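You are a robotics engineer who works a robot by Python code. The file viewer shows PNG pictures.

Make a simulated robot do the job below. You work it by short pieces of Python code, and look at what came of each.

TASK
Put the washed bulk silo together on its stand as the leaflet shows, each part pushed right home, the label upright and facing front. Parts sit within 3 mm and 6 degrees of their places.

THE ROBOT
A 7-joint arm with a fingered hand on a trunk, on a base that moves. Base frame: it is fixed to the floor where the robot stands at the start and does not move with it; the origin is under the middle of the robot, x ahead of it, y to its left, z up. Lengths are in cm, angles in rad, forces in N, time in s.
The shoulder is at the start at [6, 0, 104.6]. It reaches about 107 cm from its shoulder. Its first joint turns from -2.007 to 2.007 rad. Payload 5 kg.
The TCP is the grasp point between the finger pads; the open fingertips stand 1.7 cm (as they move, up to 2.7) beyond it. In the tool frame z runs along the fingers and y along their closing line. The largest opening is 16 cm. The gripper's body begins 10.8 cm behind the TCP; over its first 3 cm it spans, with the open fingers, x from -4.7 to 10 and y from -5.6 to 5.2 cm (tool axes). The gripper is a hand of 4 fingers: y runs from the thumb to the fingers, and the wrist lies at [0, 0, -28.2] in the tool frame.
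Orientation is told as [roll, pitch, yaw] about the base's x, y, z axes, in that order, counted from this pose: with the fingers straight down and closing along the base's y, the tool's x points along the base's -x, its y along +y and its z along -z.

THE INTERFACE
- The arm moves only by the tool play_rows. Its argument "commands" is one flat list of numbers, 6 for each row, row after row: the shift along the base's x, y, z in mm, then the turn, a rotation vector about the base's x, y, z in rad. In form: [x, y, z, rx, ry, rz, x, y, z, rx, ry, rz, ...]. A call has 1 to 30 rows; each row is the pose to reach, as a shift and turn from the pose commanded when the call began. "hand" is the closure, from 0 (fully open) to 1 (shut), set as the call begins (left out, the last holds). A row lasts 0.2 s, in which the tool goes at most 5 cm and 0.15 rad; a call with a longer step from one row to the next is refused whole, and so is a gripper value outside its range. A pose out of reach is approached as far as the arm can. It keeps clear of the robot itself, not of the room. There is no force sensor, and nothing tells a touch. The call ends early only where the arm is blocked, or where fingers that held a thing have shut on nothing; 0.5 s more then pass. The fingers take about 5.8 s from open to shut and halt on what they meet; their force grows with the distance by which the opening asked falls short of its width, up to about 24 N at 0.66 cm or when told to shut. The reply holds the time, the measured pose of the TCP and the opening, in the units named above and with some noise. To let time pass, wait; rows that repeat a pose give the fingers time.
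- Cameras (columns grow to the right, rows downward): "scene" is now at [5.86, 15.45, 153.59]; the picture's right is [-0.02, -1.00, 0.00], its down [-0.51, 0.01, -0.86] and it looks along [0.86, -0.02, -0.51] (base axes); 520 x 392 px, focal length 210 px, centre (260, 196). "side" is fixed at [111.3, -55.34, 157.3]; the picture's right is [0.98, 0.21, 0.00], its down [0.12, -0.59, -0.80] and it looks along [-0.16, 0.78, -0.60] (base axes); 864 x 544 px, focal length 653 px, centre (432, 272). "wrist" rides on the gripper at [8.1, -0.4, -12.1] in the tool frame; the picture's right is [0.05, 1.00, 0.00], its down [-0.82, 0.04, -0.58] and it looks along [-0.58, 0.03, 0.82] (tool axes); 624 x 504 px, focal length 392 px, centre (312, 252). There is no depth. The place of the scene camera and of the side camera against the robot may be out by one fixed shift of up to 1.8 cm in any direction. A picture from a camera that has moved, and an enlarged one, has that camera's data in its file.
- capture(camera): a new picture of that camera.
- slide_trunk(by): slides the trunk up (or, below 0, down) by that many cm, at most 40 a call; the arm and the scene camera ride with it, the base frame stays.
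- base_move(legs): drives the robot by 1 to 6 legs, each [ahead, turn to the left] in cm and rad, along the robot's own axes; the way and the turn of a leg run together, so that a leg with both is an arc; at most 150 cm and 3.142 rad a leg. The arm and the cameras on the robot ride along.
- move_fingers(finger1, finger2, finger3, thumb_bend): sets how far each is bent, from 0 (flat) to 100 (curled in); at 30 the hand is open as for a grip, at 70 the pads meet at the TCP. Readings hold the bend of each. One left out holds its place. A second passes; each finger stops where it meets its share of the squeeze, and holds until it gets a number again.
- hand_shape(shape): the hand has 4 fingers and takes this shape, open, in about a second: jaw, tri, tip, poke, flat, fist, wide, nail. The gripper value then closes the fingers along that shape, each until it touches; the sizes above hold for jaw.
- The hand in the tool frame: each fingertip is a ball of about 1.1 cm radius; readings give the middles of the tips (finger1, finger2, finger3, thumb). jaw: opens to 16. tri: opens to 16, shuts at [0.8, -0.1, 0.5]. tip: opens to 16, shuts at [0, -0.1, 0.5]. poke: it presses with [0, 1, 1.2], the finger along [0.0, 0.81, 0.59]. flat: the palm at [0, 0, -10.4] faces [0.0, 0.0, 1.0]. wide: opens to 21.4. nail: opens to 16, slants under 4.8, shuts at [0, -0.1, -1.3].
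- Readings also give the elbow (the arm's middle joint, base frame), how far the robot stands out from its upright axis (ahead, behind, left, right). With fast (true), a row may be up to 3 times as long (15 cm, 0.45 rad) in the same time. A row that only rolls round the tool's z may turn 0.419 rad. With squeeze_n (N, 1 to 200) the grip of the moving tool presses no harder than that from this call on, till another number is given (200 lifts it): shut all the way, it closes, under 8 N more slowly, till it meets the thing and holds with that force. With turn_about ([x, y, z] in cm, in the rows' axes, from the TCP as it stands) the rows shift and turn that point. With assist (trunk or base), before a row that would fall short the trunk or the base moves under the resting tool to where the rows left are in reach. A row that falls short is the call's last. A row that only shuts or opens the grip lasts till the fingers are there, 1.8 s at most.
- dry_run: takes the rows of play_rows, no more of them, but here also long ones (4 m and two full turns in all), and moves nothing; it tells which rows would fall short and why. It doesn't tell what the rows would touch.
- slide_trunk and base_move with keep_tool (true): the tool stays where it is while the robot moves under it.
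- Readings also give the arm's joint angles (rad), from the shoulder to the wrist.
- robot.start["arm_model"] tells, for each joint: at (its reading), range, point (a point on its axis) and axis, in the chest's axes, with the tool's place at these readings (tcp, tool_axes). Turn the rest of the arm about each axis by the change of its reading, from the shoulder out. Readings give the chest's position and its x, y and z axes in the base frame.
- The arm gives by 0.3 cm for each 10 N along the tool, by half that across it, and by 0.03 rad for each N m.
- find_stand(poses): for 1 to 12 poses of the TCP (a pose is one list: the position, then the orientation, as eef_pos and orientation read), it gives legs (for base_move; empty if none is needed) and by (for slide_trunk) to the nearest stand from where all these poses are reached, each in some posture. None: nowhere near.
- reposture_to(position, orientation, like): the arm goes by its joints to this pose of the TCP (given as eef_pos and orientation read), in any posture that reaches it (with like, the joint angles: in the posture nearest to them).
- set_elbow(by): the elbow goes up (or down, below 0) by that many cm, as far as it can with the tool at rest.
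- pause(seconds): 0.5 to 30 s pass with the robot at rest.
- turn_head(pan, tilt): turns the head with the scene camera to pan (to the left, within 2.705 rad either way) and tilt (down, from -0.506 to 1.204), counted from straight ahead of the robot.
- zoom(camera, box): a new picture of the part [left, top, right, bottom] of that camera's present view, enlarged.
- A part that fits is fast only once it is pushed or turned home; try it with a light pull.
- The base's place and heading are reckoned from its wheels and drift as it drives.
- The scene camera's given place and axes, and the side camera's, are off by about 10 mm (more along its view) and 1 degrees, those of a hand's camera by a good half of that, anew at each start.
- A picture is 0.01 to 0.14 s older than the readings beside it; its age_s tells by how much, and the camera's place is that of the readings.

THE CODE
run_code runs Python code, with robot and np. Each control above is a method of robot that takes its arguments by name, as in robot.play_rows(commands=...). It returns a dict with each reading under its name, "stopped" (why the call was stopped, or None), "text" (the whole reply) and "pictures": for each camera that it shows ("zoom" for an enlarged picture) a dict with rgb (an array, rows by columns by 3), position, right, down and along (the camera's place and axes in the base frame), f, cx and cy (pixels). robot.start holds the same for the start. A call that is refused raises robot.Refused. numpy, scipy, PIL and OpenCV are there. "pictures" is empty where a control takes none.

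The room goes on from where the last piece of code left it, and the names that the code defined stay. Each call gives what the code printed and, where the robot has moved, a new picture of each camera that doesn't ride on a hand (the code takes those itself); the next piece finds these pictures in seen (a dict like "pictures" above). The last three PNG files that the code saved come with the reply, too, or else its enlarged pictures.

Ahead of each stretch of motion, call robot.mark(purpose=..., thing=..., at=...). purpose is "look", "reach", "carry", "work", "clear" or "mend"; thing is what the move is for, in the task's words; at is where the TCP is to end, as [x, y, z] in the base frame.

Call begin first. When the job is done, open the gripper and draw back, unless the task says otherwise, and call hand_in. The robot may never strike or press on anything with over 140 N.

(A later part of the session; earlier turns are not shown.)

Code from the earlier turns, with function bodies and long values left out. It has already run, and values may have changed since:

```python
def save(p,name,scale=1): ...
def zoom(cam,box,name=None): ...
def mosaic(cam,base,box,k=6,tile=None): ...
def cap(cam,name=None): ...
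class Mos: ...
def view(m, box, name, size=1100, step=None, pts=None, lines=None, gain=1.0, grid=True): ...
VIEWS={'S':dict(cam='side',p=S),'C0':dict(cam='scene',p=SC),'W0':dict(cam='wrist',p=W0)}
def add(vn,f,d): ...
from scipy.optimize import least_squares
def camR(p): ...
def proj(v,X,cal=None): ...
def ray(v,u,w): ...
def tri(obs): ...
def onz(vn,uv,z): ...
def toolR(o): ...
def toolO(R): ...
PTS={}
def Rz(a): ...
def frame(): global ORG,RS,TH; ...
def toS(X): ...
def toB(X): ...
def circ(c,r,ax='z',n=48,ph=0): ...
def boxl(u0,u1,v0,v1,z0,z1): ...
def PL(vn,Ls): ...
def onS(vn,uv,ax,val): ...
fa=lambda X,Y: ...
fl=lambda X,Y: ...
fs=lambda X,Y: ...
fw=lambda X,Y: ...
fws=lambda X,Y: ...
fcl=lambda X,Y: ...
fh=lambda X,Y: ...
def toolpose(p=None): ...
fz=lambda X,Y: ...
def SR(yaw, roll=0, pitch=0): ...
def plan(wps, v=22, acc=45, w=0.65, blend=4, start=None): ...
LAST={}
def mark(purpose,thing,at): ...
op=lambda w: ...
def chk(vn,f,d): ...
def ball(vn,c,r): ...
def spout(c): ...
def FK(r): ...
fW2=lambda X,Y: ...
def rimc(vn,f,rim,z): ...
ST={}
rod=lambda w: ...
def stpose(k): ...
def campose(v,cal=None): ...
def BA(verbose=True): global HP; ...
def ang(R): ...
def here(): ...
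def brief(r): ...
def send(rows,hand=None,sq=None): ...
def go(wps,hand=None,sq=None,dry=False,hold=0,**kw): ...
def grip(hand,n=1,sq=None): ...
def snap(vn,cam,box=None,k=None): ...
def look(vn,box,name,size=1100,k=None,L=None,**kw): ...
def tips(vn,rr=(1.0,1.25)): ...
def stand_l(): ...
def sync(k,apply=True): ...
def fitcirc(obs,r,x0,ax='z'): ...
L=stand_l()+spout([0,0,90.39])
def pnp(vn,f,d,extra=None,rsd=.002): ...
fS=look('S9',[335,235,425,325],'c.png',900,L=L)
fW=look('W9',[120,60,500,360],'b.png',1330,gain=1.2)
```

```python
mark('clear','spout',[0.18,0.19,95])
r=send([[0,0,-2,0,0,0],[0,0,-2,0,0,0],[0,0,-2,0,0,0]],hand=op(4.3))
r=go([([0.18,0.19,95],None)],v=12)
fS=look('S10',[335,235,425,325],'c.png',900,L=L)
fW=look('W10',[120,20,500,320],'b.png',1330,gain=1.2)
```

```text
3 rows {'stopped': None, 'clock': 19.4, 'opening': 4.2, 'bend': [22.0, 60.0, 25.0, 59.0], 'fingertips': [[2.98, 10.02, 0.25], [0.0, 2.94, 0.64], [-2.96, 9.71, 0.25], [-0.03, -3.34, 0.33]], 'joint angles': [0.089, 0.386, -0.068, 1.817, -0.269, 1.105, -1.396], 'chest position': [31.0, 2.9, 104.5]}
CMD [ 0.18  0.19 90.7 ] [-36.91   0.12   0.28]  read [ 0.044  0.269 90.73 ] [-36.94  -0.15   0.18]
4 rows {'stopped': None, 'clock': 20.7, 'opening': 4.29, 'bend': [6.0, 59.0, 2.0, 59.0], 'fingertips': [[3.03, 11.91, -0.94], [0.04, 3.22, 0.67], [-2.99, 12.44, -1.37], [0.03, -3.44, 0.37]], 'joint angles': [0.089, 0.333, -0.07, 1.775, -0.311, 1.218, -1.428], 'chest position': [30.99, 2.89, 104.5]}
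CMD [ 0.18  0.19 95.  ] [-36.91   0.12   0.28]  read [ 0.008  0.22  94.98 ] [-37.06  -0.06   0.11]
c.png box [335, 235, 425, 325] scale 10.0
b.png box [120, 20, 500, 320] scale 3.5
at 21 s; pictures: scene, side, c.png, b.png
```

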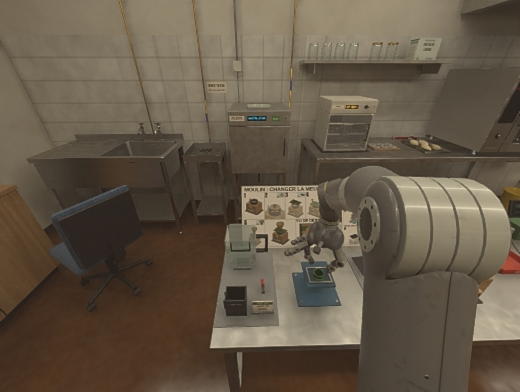

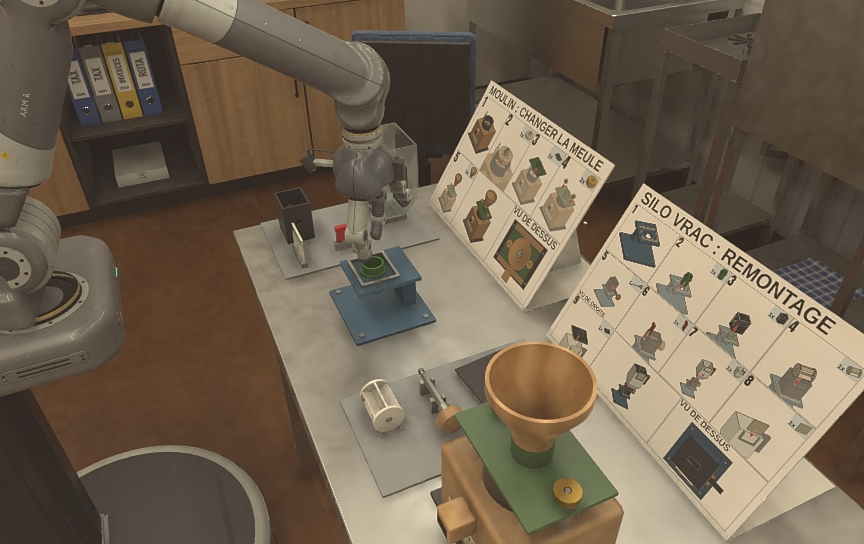

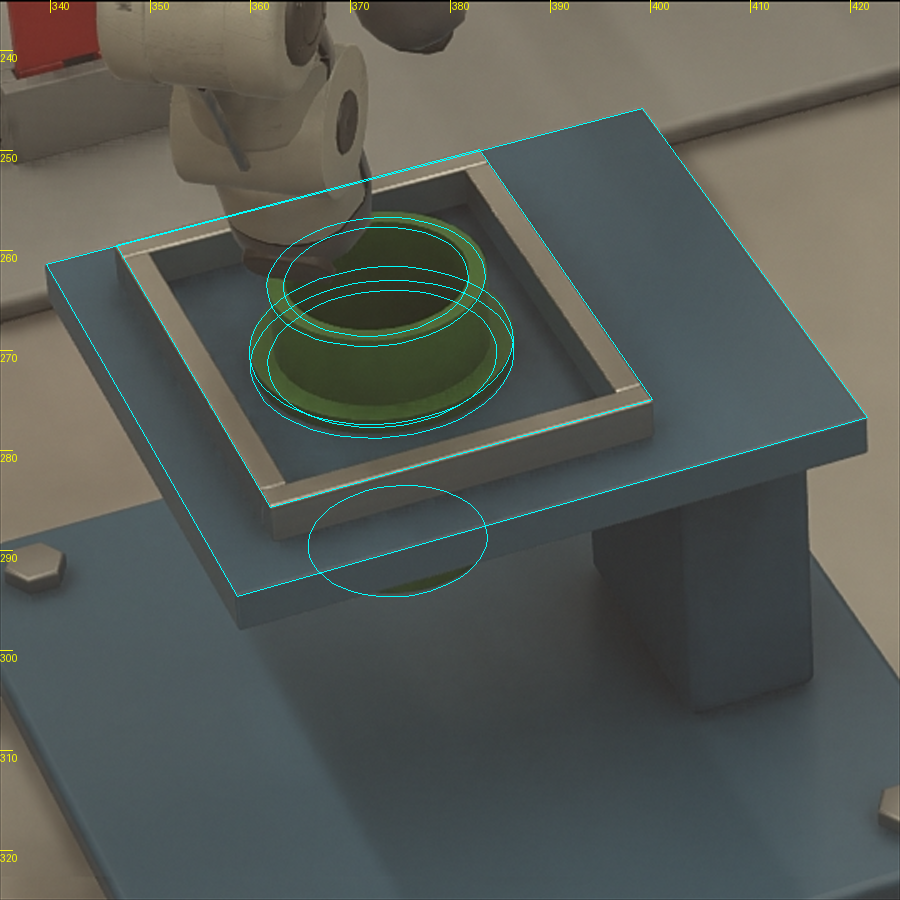

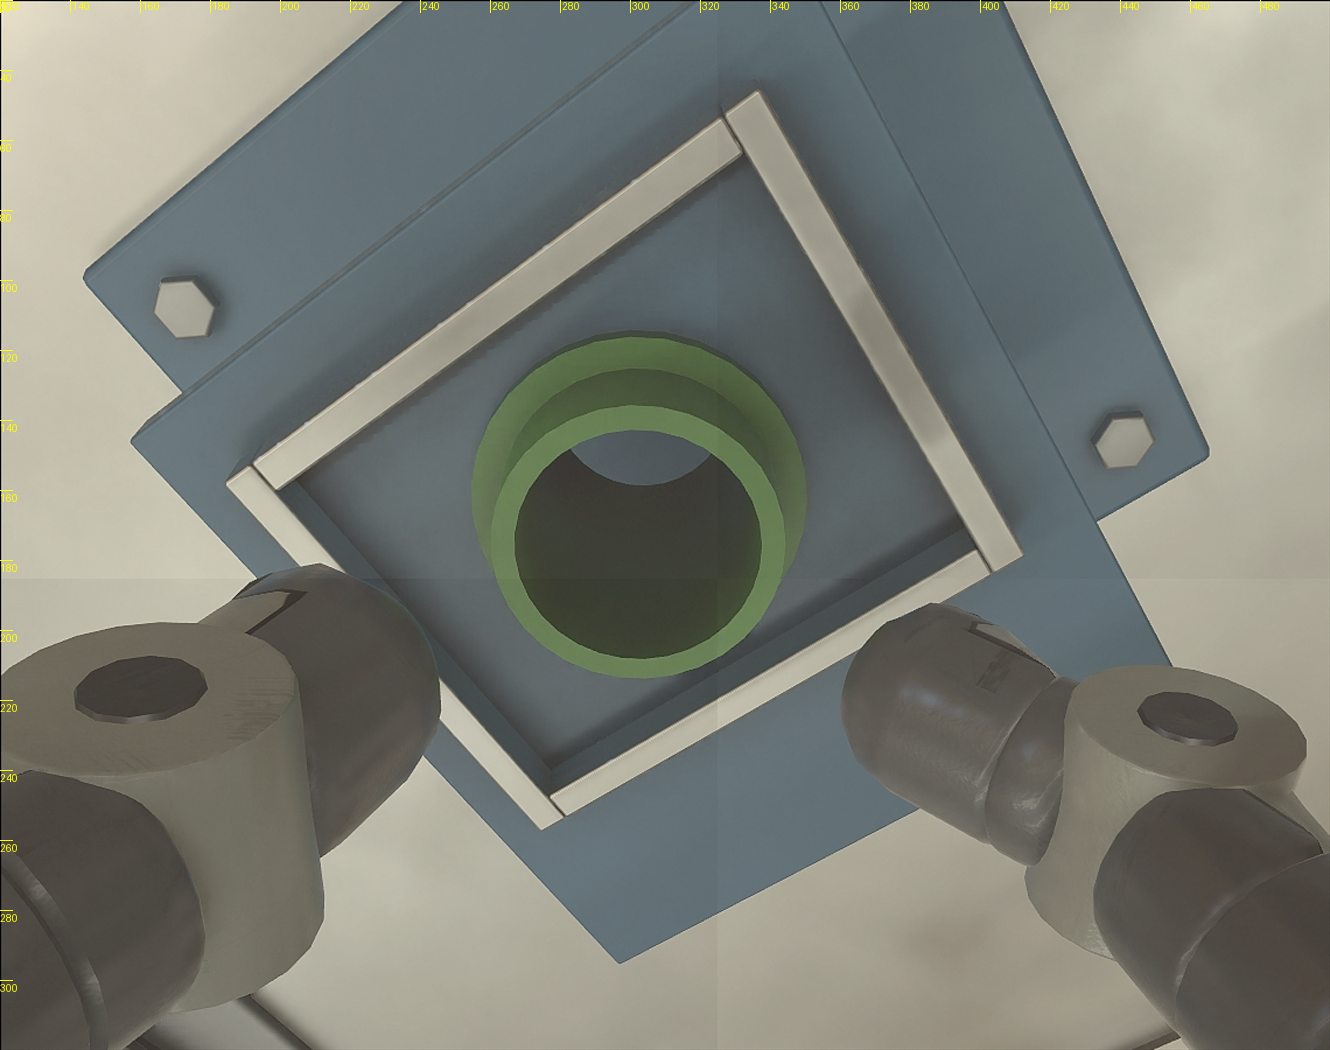

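```python
d=dict(fFL=(759,91),fFR=(225,484),fBR=(541,830),fBL=(1024,554),tFR=(130,441),tBR=(619,964),bFR=(184,310),bBL=(1124,443))
pnp('W10',fW,d); add('W10',fW,d)
print('top',fitcirc([('W10',fW,[(636,405),(638,679),(491,542),(785,542)]),('S10',fS,[(385,211),(485,268),(368,340)])],1.9,[0,0,90.4]))
print('flange top',fitcirc([('W10',fW,[(638,337),(471,495),(807,495)]),('S10',fS,[(372,420),(251,352),(514,335)])],2.3,[0,0,89]))
print('flange bottom',fitcirc([('W10',fW,[(638,330),(473,480),(806,480)]),('S10',fS,[(372,431)])],2.3,[0,0,89]), PTS['tFL'][2])
zf=PTS['fFL'][2]
print('frame inner',[onS('W10',fW(*q),2,zf) for q in[(743,152),(275,491),(550,796),(977,549)]])
for n in['hFL','hFR','hBR','hBL','hFRb','ltFR']: print(n,toS(PTS[n]).round(3))
```

```text
pnp res [-0.3  0.2  0.  -0.5  0.5  0.1 -0.1  0.2 -0.1  0.2  0.   0.1 -0.1 -0.2  0.  -0.1]
true [ 0.051  0.229 94.913] [-36.96  -0.07   0.19] cmd then [ 0.18  0.19 95.  ] [-36.91   0.12   0.28]
top (array([ 0.047,  0.073, 90.477]), array([-0.1,  0.7, -0.2, -0.2, -0.4, -0.7,  0.3]))
flange top (array([ 0.054,  0.065, 89.054]), array([ 0.2,  0.3,  0.4, -0.2, -0. , -0.3]))
flange bottom (array([ 0.033,  0.082, 88.819]), array([-0.4,  0.4,  0.7,  0.2])) 88.72475755599704
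frame inner [array([-3.01,  3.66, 89.52]), array([-3.01, -3.7 , 89.52]), array([ 3.01, -3.65, 89.52]), array([ 3.  ,  3.66, 89.52])]
hFL [-9.497 33.727 89.079]
hFR [-9.537 26.534 89.087]
hBR [-3.77  26.562 89.079]
hBL [-3.778 33.739 89.077]
hFRb [-9.525 26.584 80.516]
ltFR [-13.01   15.503  80.484]
at 21 s; pictures: none, as the robot has not moved
```

```python
sync('10')
hc=np.mean([toS(PTS[n]) for n in['hFL','hFR','hBR','hBL']],0)
mark('reach','housing',[hc[0],hc[1],87.8])
r=robot.hand_shape(shape='jaw'); LAST['r']=r
r=go([([hc[0]+1,hc[1]-5,98],SR(-85)),([hc[0],hc[1],93],SR(-90))],hand=op(8.3),hold=0)
fW=look('W11',[0,0,624,504],'a.png',1560,step=50,gain=1.5)
fS=look('S11',[230,30,350,260],'b.png',1380)
```

```text
true [ 0.051  0.229 94.913] [-36.96  -0.07   0.19] cmd then [ 0.18  0.19 95.  ] [-36.91   0.12   0.28]
11 rows {'stopped': None, 'clock': 24.3, 'opening': 8.25, 'bend': [49.0, 49.0, 49.0, 49.0], 'fingertips': [[3.01, 5.09, 0.62], [0.04, 5.17, 0.59], [-3.03, 5.18, 0.63], [0.03, -5.44, 0.41]], 'joint angles': [-0.487, 0.307, -0.033, 1.869, -0.293, 1.131, 0.138], 'chest position': [30.94, 2.95, 104.65]}
CMD [-6.645 30.14  93.   ] [-90.   0.   0.]  read [-6.631 30.097 92.85 ] [-89.88   0.17   0.  ]
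a.png box [0, 0, 624, 504] scale 2.5
b.png box [230, 30, 350, 260] scale 6.0
at 24 s; pictures: scene, side, a.png, b.png
```

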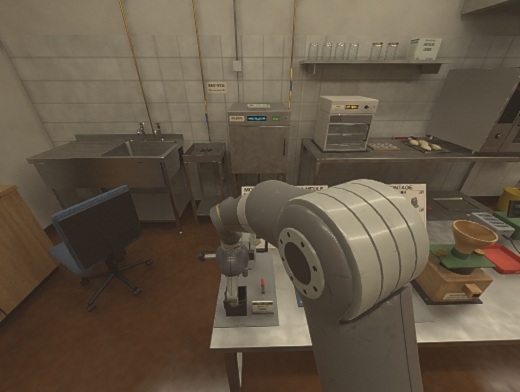

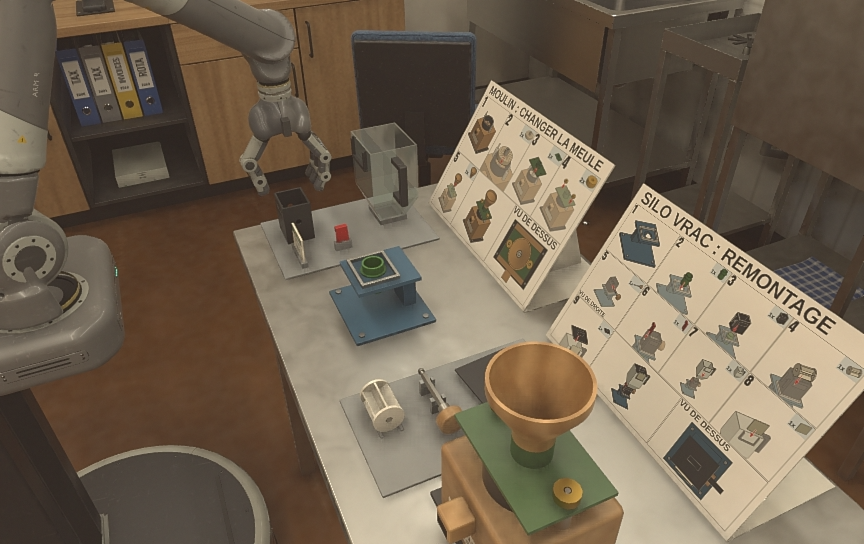

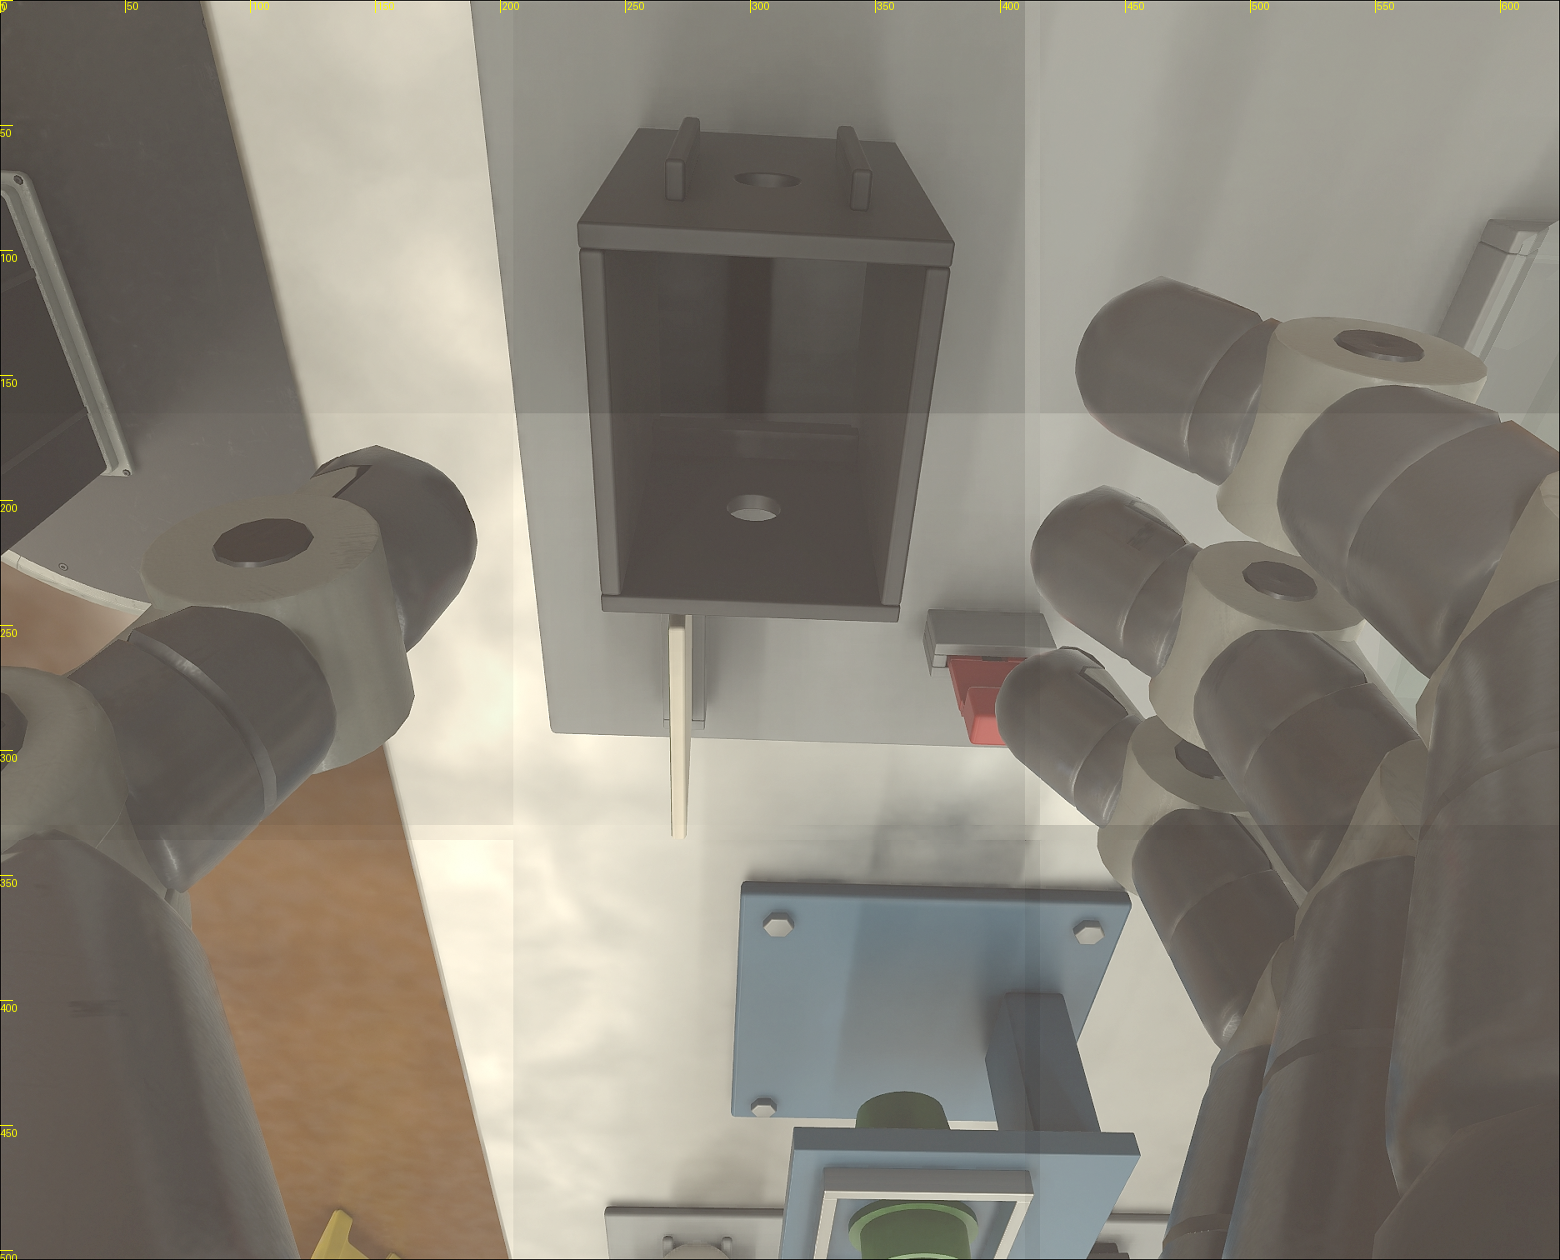

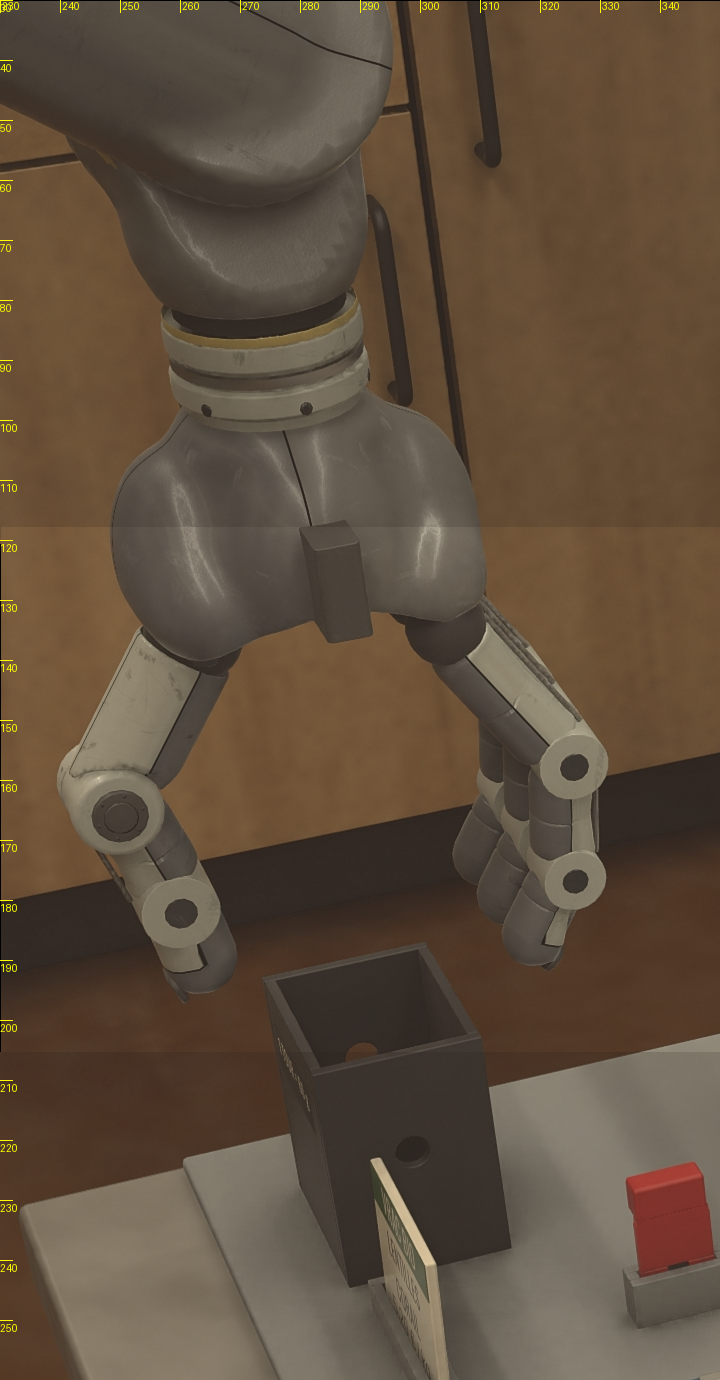

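```python
d=dict(hFL=(577,224),hBL=(955,243),hFR=(602,610),hBR=(899,622),lbL=(677,628),lbR=(679,837),ltFR=(551,733),bFL=(778,926),bBL=(1089,934),bFR=(763,1109),tFL=(792,1149),tBL=(1140,1155),fFL=(823,1191),fBL=(1033,1194),hFLb=(639,128),hBLb=(896,143))
add('W11',fW,d); add('S11',fS,{'@s-120':(207,410),'@s180':(306,408),'hFLb':(299,1184)})
add('C1',lambda X,Y:(195+(X+.5)/9,170+(Y+.5)/9),dict(hFLb=(282,1318)))
ST['11']['Pr']=(ST['11']['Pr']+ST['11']['cmd'][0])/2
BA(); sync('11')
for n in['hFL','hFR','hBR','hBL','hFRb','hFLb','ltFR','lbL','lbR']: print(n,toS(PTS[n]).round(3))
hz=PTS['hFL'][2]; vl=toS(PTS['hFL'])[1]; vr=toS(PTS['hFR'])[1]
print('inner',[onS('W11',fW(*q),2,hz) for q in[(603,249),(928,266),(620,595),(882,605)]])
print('rail tops at wall',[onS('W11',fW(*q),1,vl) for q in[(666,200),(684,201),(851,209),(869,210)]])
print('left hole',[onS('W11',fW(*q),1,vl) for q in[(735,178),(801,181),(768,171),(767,188)]])
print('right hole',[onS('W11',fW(*q),1,vr+.4) for q in[(726,507),(781,509),(754,494),(753,521)]])
f2=look('W11',[220,35,400,255],'a.png',1320,k=6,gain=2.2)
```

```text
S rms 0.18 [] | C0 rms 0.07 [] | W0 rms 0.21 [] | W1 rms 0.20 [] | S1 rms 0.04 [] | C1 rms 0.07 [] | W2 rms 0.21 [] | S2 rms 0.05 [] | W3 rms 0.27 [('lidFL', [0.7, 0.2])] | S3 rms 0.04 [] | W5 rms 0.17 [] | S5 rms 0.04 [] | C5 rms 0.05 [] | W10 rms 0.11 [] | W11 rms 0.16 [] | S11 rms 0.08 [] | 
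cost 81.05951982981814
side [-0.3698  1.1518 -1.3334 -0.0003 -0.0018  0.0135] sd [0.1609 0.1217 0.1947 0.001  0.0014 0.0014]
scene [ 0.3584  0.0287 -0.4214  0.0116  0.0021  0.0033] sd [0.2295 0.1598 0.2182 0.0057 0.0058 0.0056]
wrist [ 0.0293  0.4198  0.3952 -0.0078  0.0104  0.0051] sd [0.035  0.0454 0.0493 0.0013 0.0016 0.0016]
state 0 -read [-0.04 -0.02  0.01] -cam [-0.03 -0.02 -0.  ] [-0.0006  0.0005  0.0002]
state 1 -read [-0.04 -0.   -0.19] -cam [ 0.02  0.13 -0.17] [-0.0013 -0.     -0.0008]
state 10 -read [ 0.    0.03 -0.04] -cam [ 0.2   0.2  -0.16] [0.0008 0.0009 0.0007]
state 11 -read [ 0.04 -0.01 -0.03] -cam [ 0.32  0.15 -0.11] [-0.003  -0.0006  0.0004]
state 2 -read [-0.04 -0.03  0.15] -cam [ 0.19  0.12 -0.14] [-0.0005  0.     -0.0016]
state 3 -read [ 0.06 -0.04  0.08] -cam [ 0.06  0.03 -0.24] [ 0.0008 -0.001   0.0017]
state 5 -read [-0.   0.1  0. ] -cam [ 0.06 -0.05 -0.13] [ 0.0012  0.0001 -0.0009]
HP [  3.00677756 -18.6007726   -0.12461603] ODO [-0.68988755  0.27331588 -0.0112407 ] ORG [82.194 30.214  0.   ] 35.82 fFL [76.98 31.56 89.53] sd [0.053 0.055 0.07 ]
true [-6.607 30.065 92.893] [-89.93  -0.02   0.11] cmd then [-6.642 30.117 93.   ] [-90.02   0.     0.  ]
hFL [-9.551 33.724 89.109]
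hFR [-9.547 26.573 89.085]
hBR [-3.748 26.572 89.086]
hBL [-3.769 33.742 89.088]
hFRb [-9.517 26.593 80.51 ]
hFLb [-9.539 33.749 80.56 ]
ltFR [-12.988  15.518  80.471]
lbL [-8.281 24.509 86.717]
lbR [-8.276 17.578 86.688]
inner [array([-9.18, 33.38, 89.11]), array([-4.14, 33.38, 89.11]), array([-9.18, 26.96, 89.11]), array([-4.12, 26.97, 89.11])]
rail tops at wall [array([-8.37, 33.72, 87.23]), array([-8.07, 33.72, 87.23]), array([-5.24, 33.72, 87.14]), array([-4.94, 33.72, 87.14])]
left hole [array([-7.27, 33.72, 85.17]), array([-6.04, 33.72, 85.11]), array([-6.65, 33.72, 84.36]), array([-6.67, 33.72, 85.87])]
right hole [array([-7.27, 26.97, 85.45]), array([-6.05, 26.97, 85.43]), array([-6.66, 26.97, 84.77]), array([-6.66, 26.97, 86.03])]
a.png box [220, 35, 400, 255] scale 6.0
at 24 s; pictures: a.png
```

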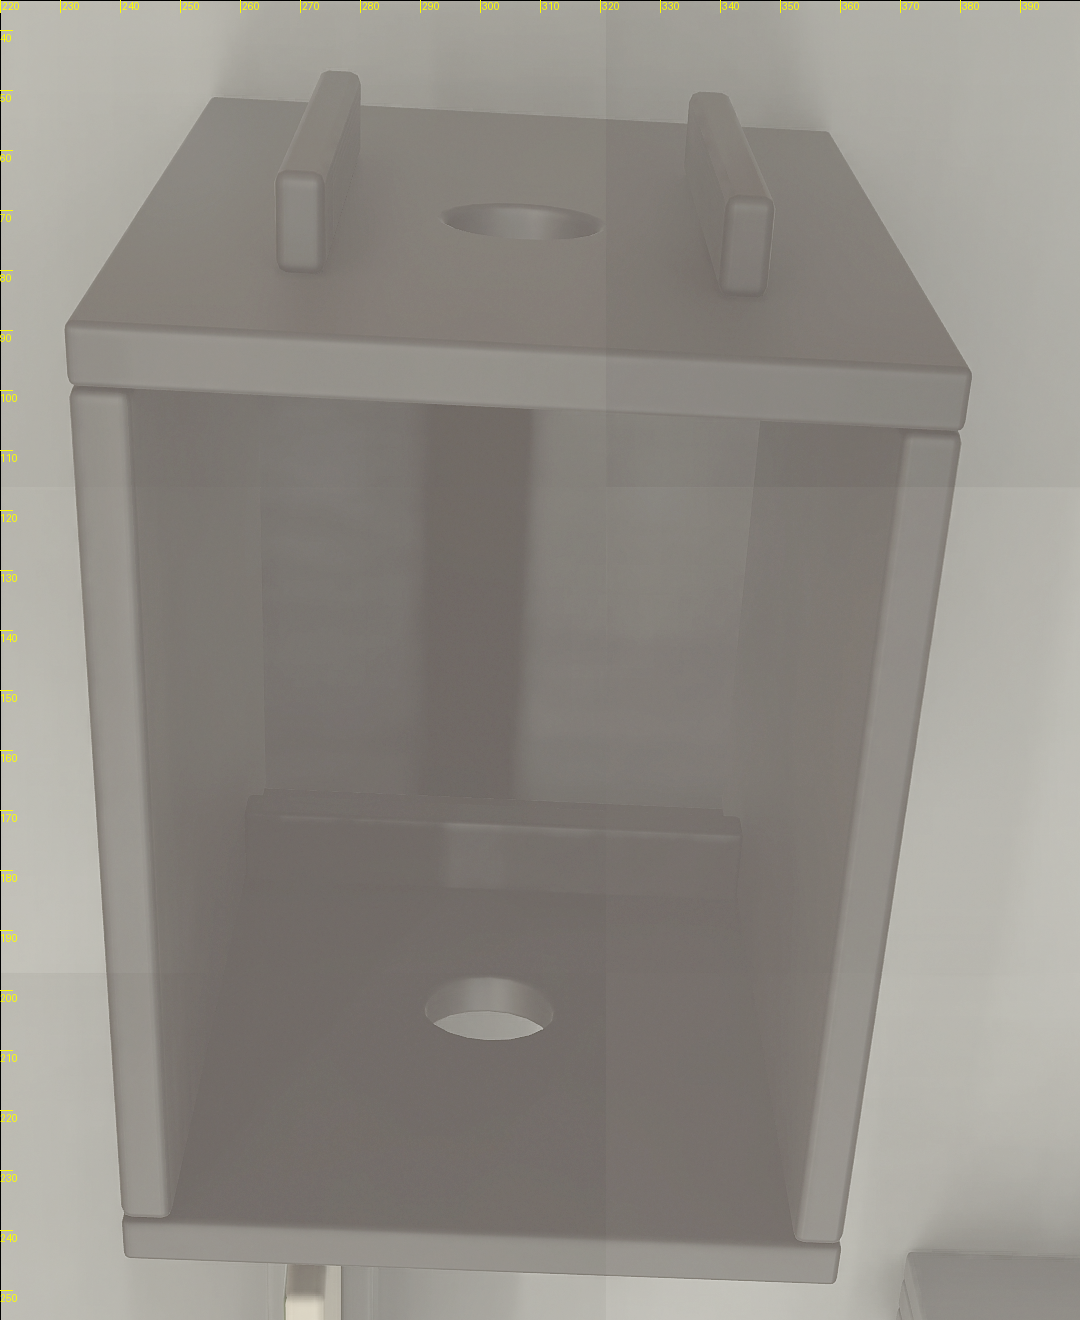

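```python
r=go([([-6.58,30.155,87.7],SR(-90))],v=12,hand=op(7.2))
r=grip(1,5,sq=22)
def housing(c,yaw=0):
    L=boxl(-2.9,2.9,-3.6,3.6,0,8.6)+[circ([0,-3.6,4.8],.62,'v'),circ([0,3.6,4.8],.62,'v')]
    return [l@Rz(np.radians(yaw)).T+c for l in L]
fW=look('W12',[120,40,500,340],'a.png',1330,gain=1.5)
fS=look('S12',[250,170,340,260],'b.png',900,L=housing([-6.65,30.155,80.49]))
```

```text
4 rows {'stopped': None, 'clock': 25.5, 'opening': 7.1, 'bend': [52.0, 52.0, 52.0, 52.0], 'fingertips': [[3.01, 4.57, 0.53], [0.05, 4.51, 0.57], [-3.02, 4.56, 0.63], [0.04, -4.75, 0.36]], 'joint angles': [-0.482, 0.38, -0.028, 1.915, -0.246, 0.988, 0.18], 'chest position': [30.94, 2.94, 104.65]}
CMD [-6.58  30.155 87.7  ] [-90.   0.   0.]  read [-6.635 30.251 87.79 ] [-89.79   0.17   0.  ]
5 rows {'stopped': None, 'clock': 27.4, 'opening': 5.32, 'bend': [57.0, 57.0, 57.0, 57.0], 'fingertips': [[2.98, 3.7, 0.6], [0.0, 3.74, 0.66], [-3.02, 3.74, 0.56], [0.0, -3.91, 0.39]], 'joint angles': [-0.483, 0.38, -0.028, 1.915, -0.246, 0.986, 0.182], 'chest position': [30.95, 2.95, 104.65]}
CMD [-6.58  30.155 87.7  ] [-90.   0.   0.]  read [-6.609 30.27  87.74 ] [-89.79   0.17   0.  ]
a.png box [120, 40, 500, 340] scale 3.5
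b.png box [250, 170, 340, 260] scale 10.0
at 27 s; pictures: scene, side, a.png, b.png
```

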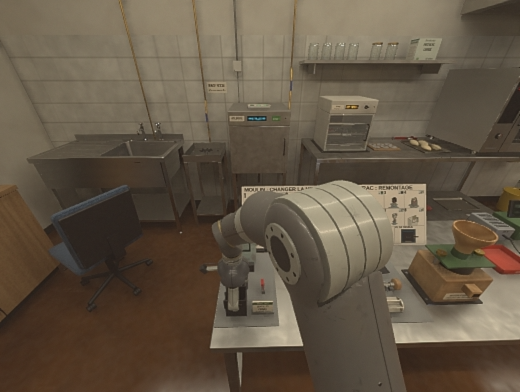

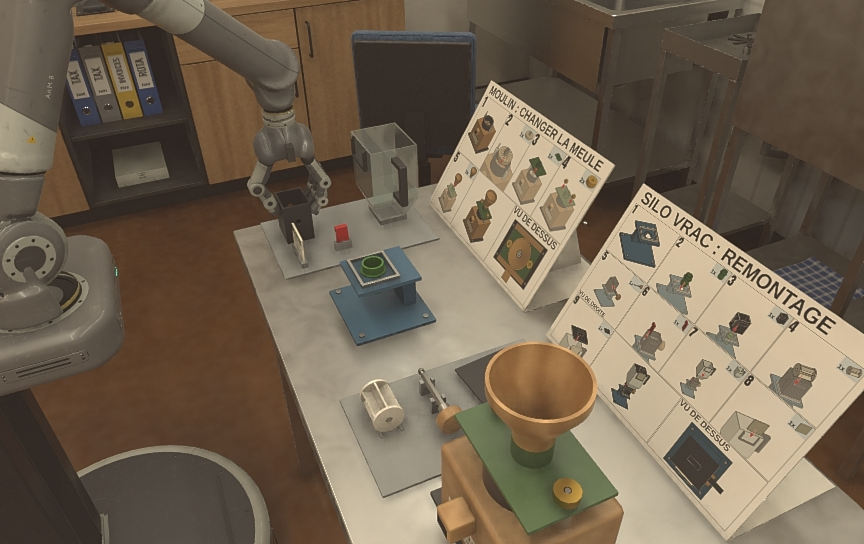

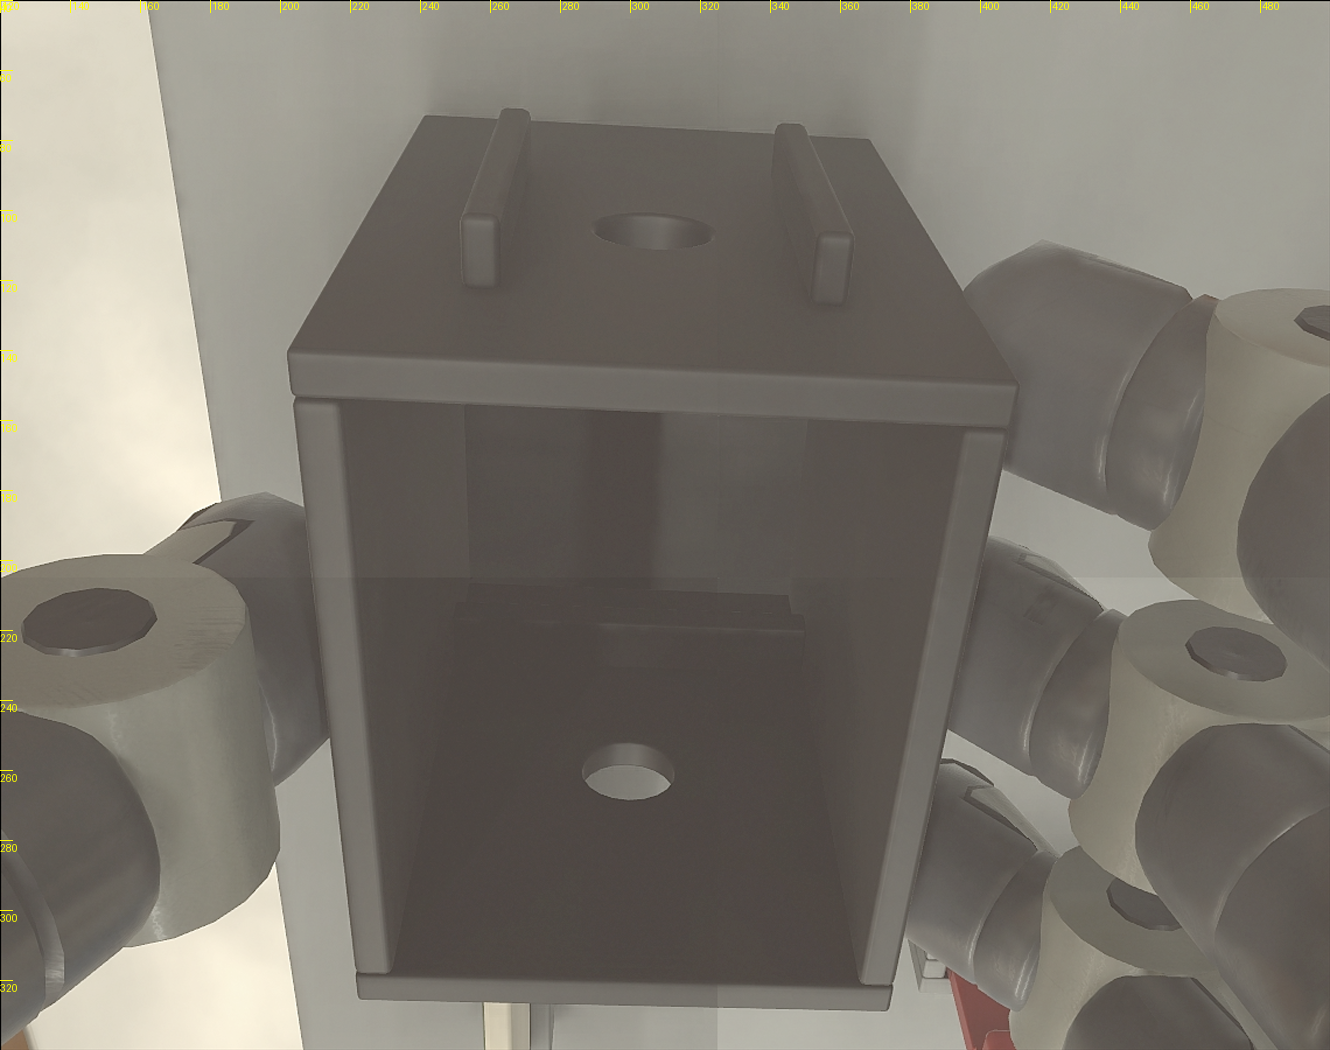

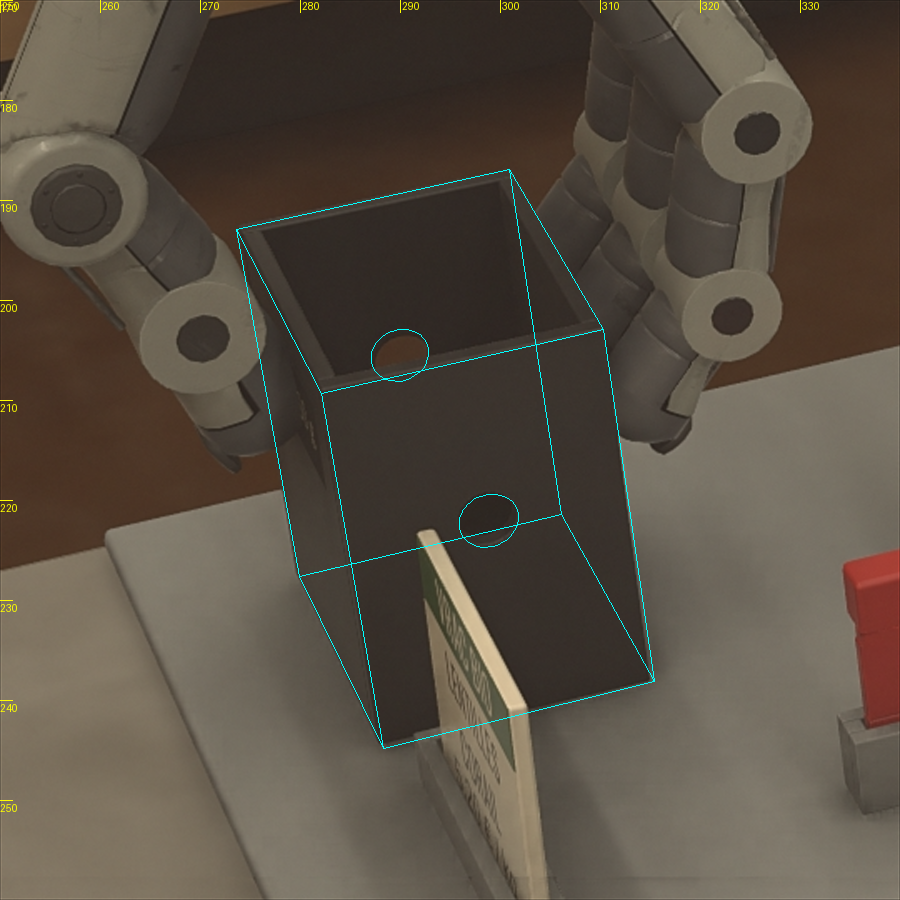

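```python
mark('carry','housing',[0.07,0,95.9])
r=go([([-6.58,30.155,97.5],None),([0.07,0,102],None),([0.07,0,97.15],None)])
L=housing([0,0,89.95])
fW=look('W13',[100,20,520,360],'a.png',1470,gain=1.5)
fS=look('S13',[325,195,425,305],'b.png',1100,L=L,gain=1.3)
fC=look('C13',[295,240,345,295],'c.png',990,gain=1.5)
```

```text
13 rows {'stopped': None, 'clock': 30.5, 'opening': 5.32, 'bend': [57.0, 57.0, 57.0, 57.0], 'fingertips': [[2.98, 3.7, 0.6], [0.0, 3.74, 0.66], [-3.02, 3.74, 0.56], [0.0, -3.91, 0.39]], 'joint angles': [-0.035, 0.318, -0.223, 1.744, -0.281, 1.283, -0.565], 'chest position': [30.96, 2.94, 104.65]}
CMD [ 0.07 -0.   97.15] [-90.   0.   0.]  read [ 0.141  0.066 97.24 ] [-90.37  -0.06   0.  ]
a.png box [100, 20, 520, 360] scale 3.5
b.png box [325, 195, 425, 305] scale 10.0
c.png box [295, 240, 345, 295] scale 18.0
at 30 s; pictures: scene, side, a.png, b.png, c.png
```

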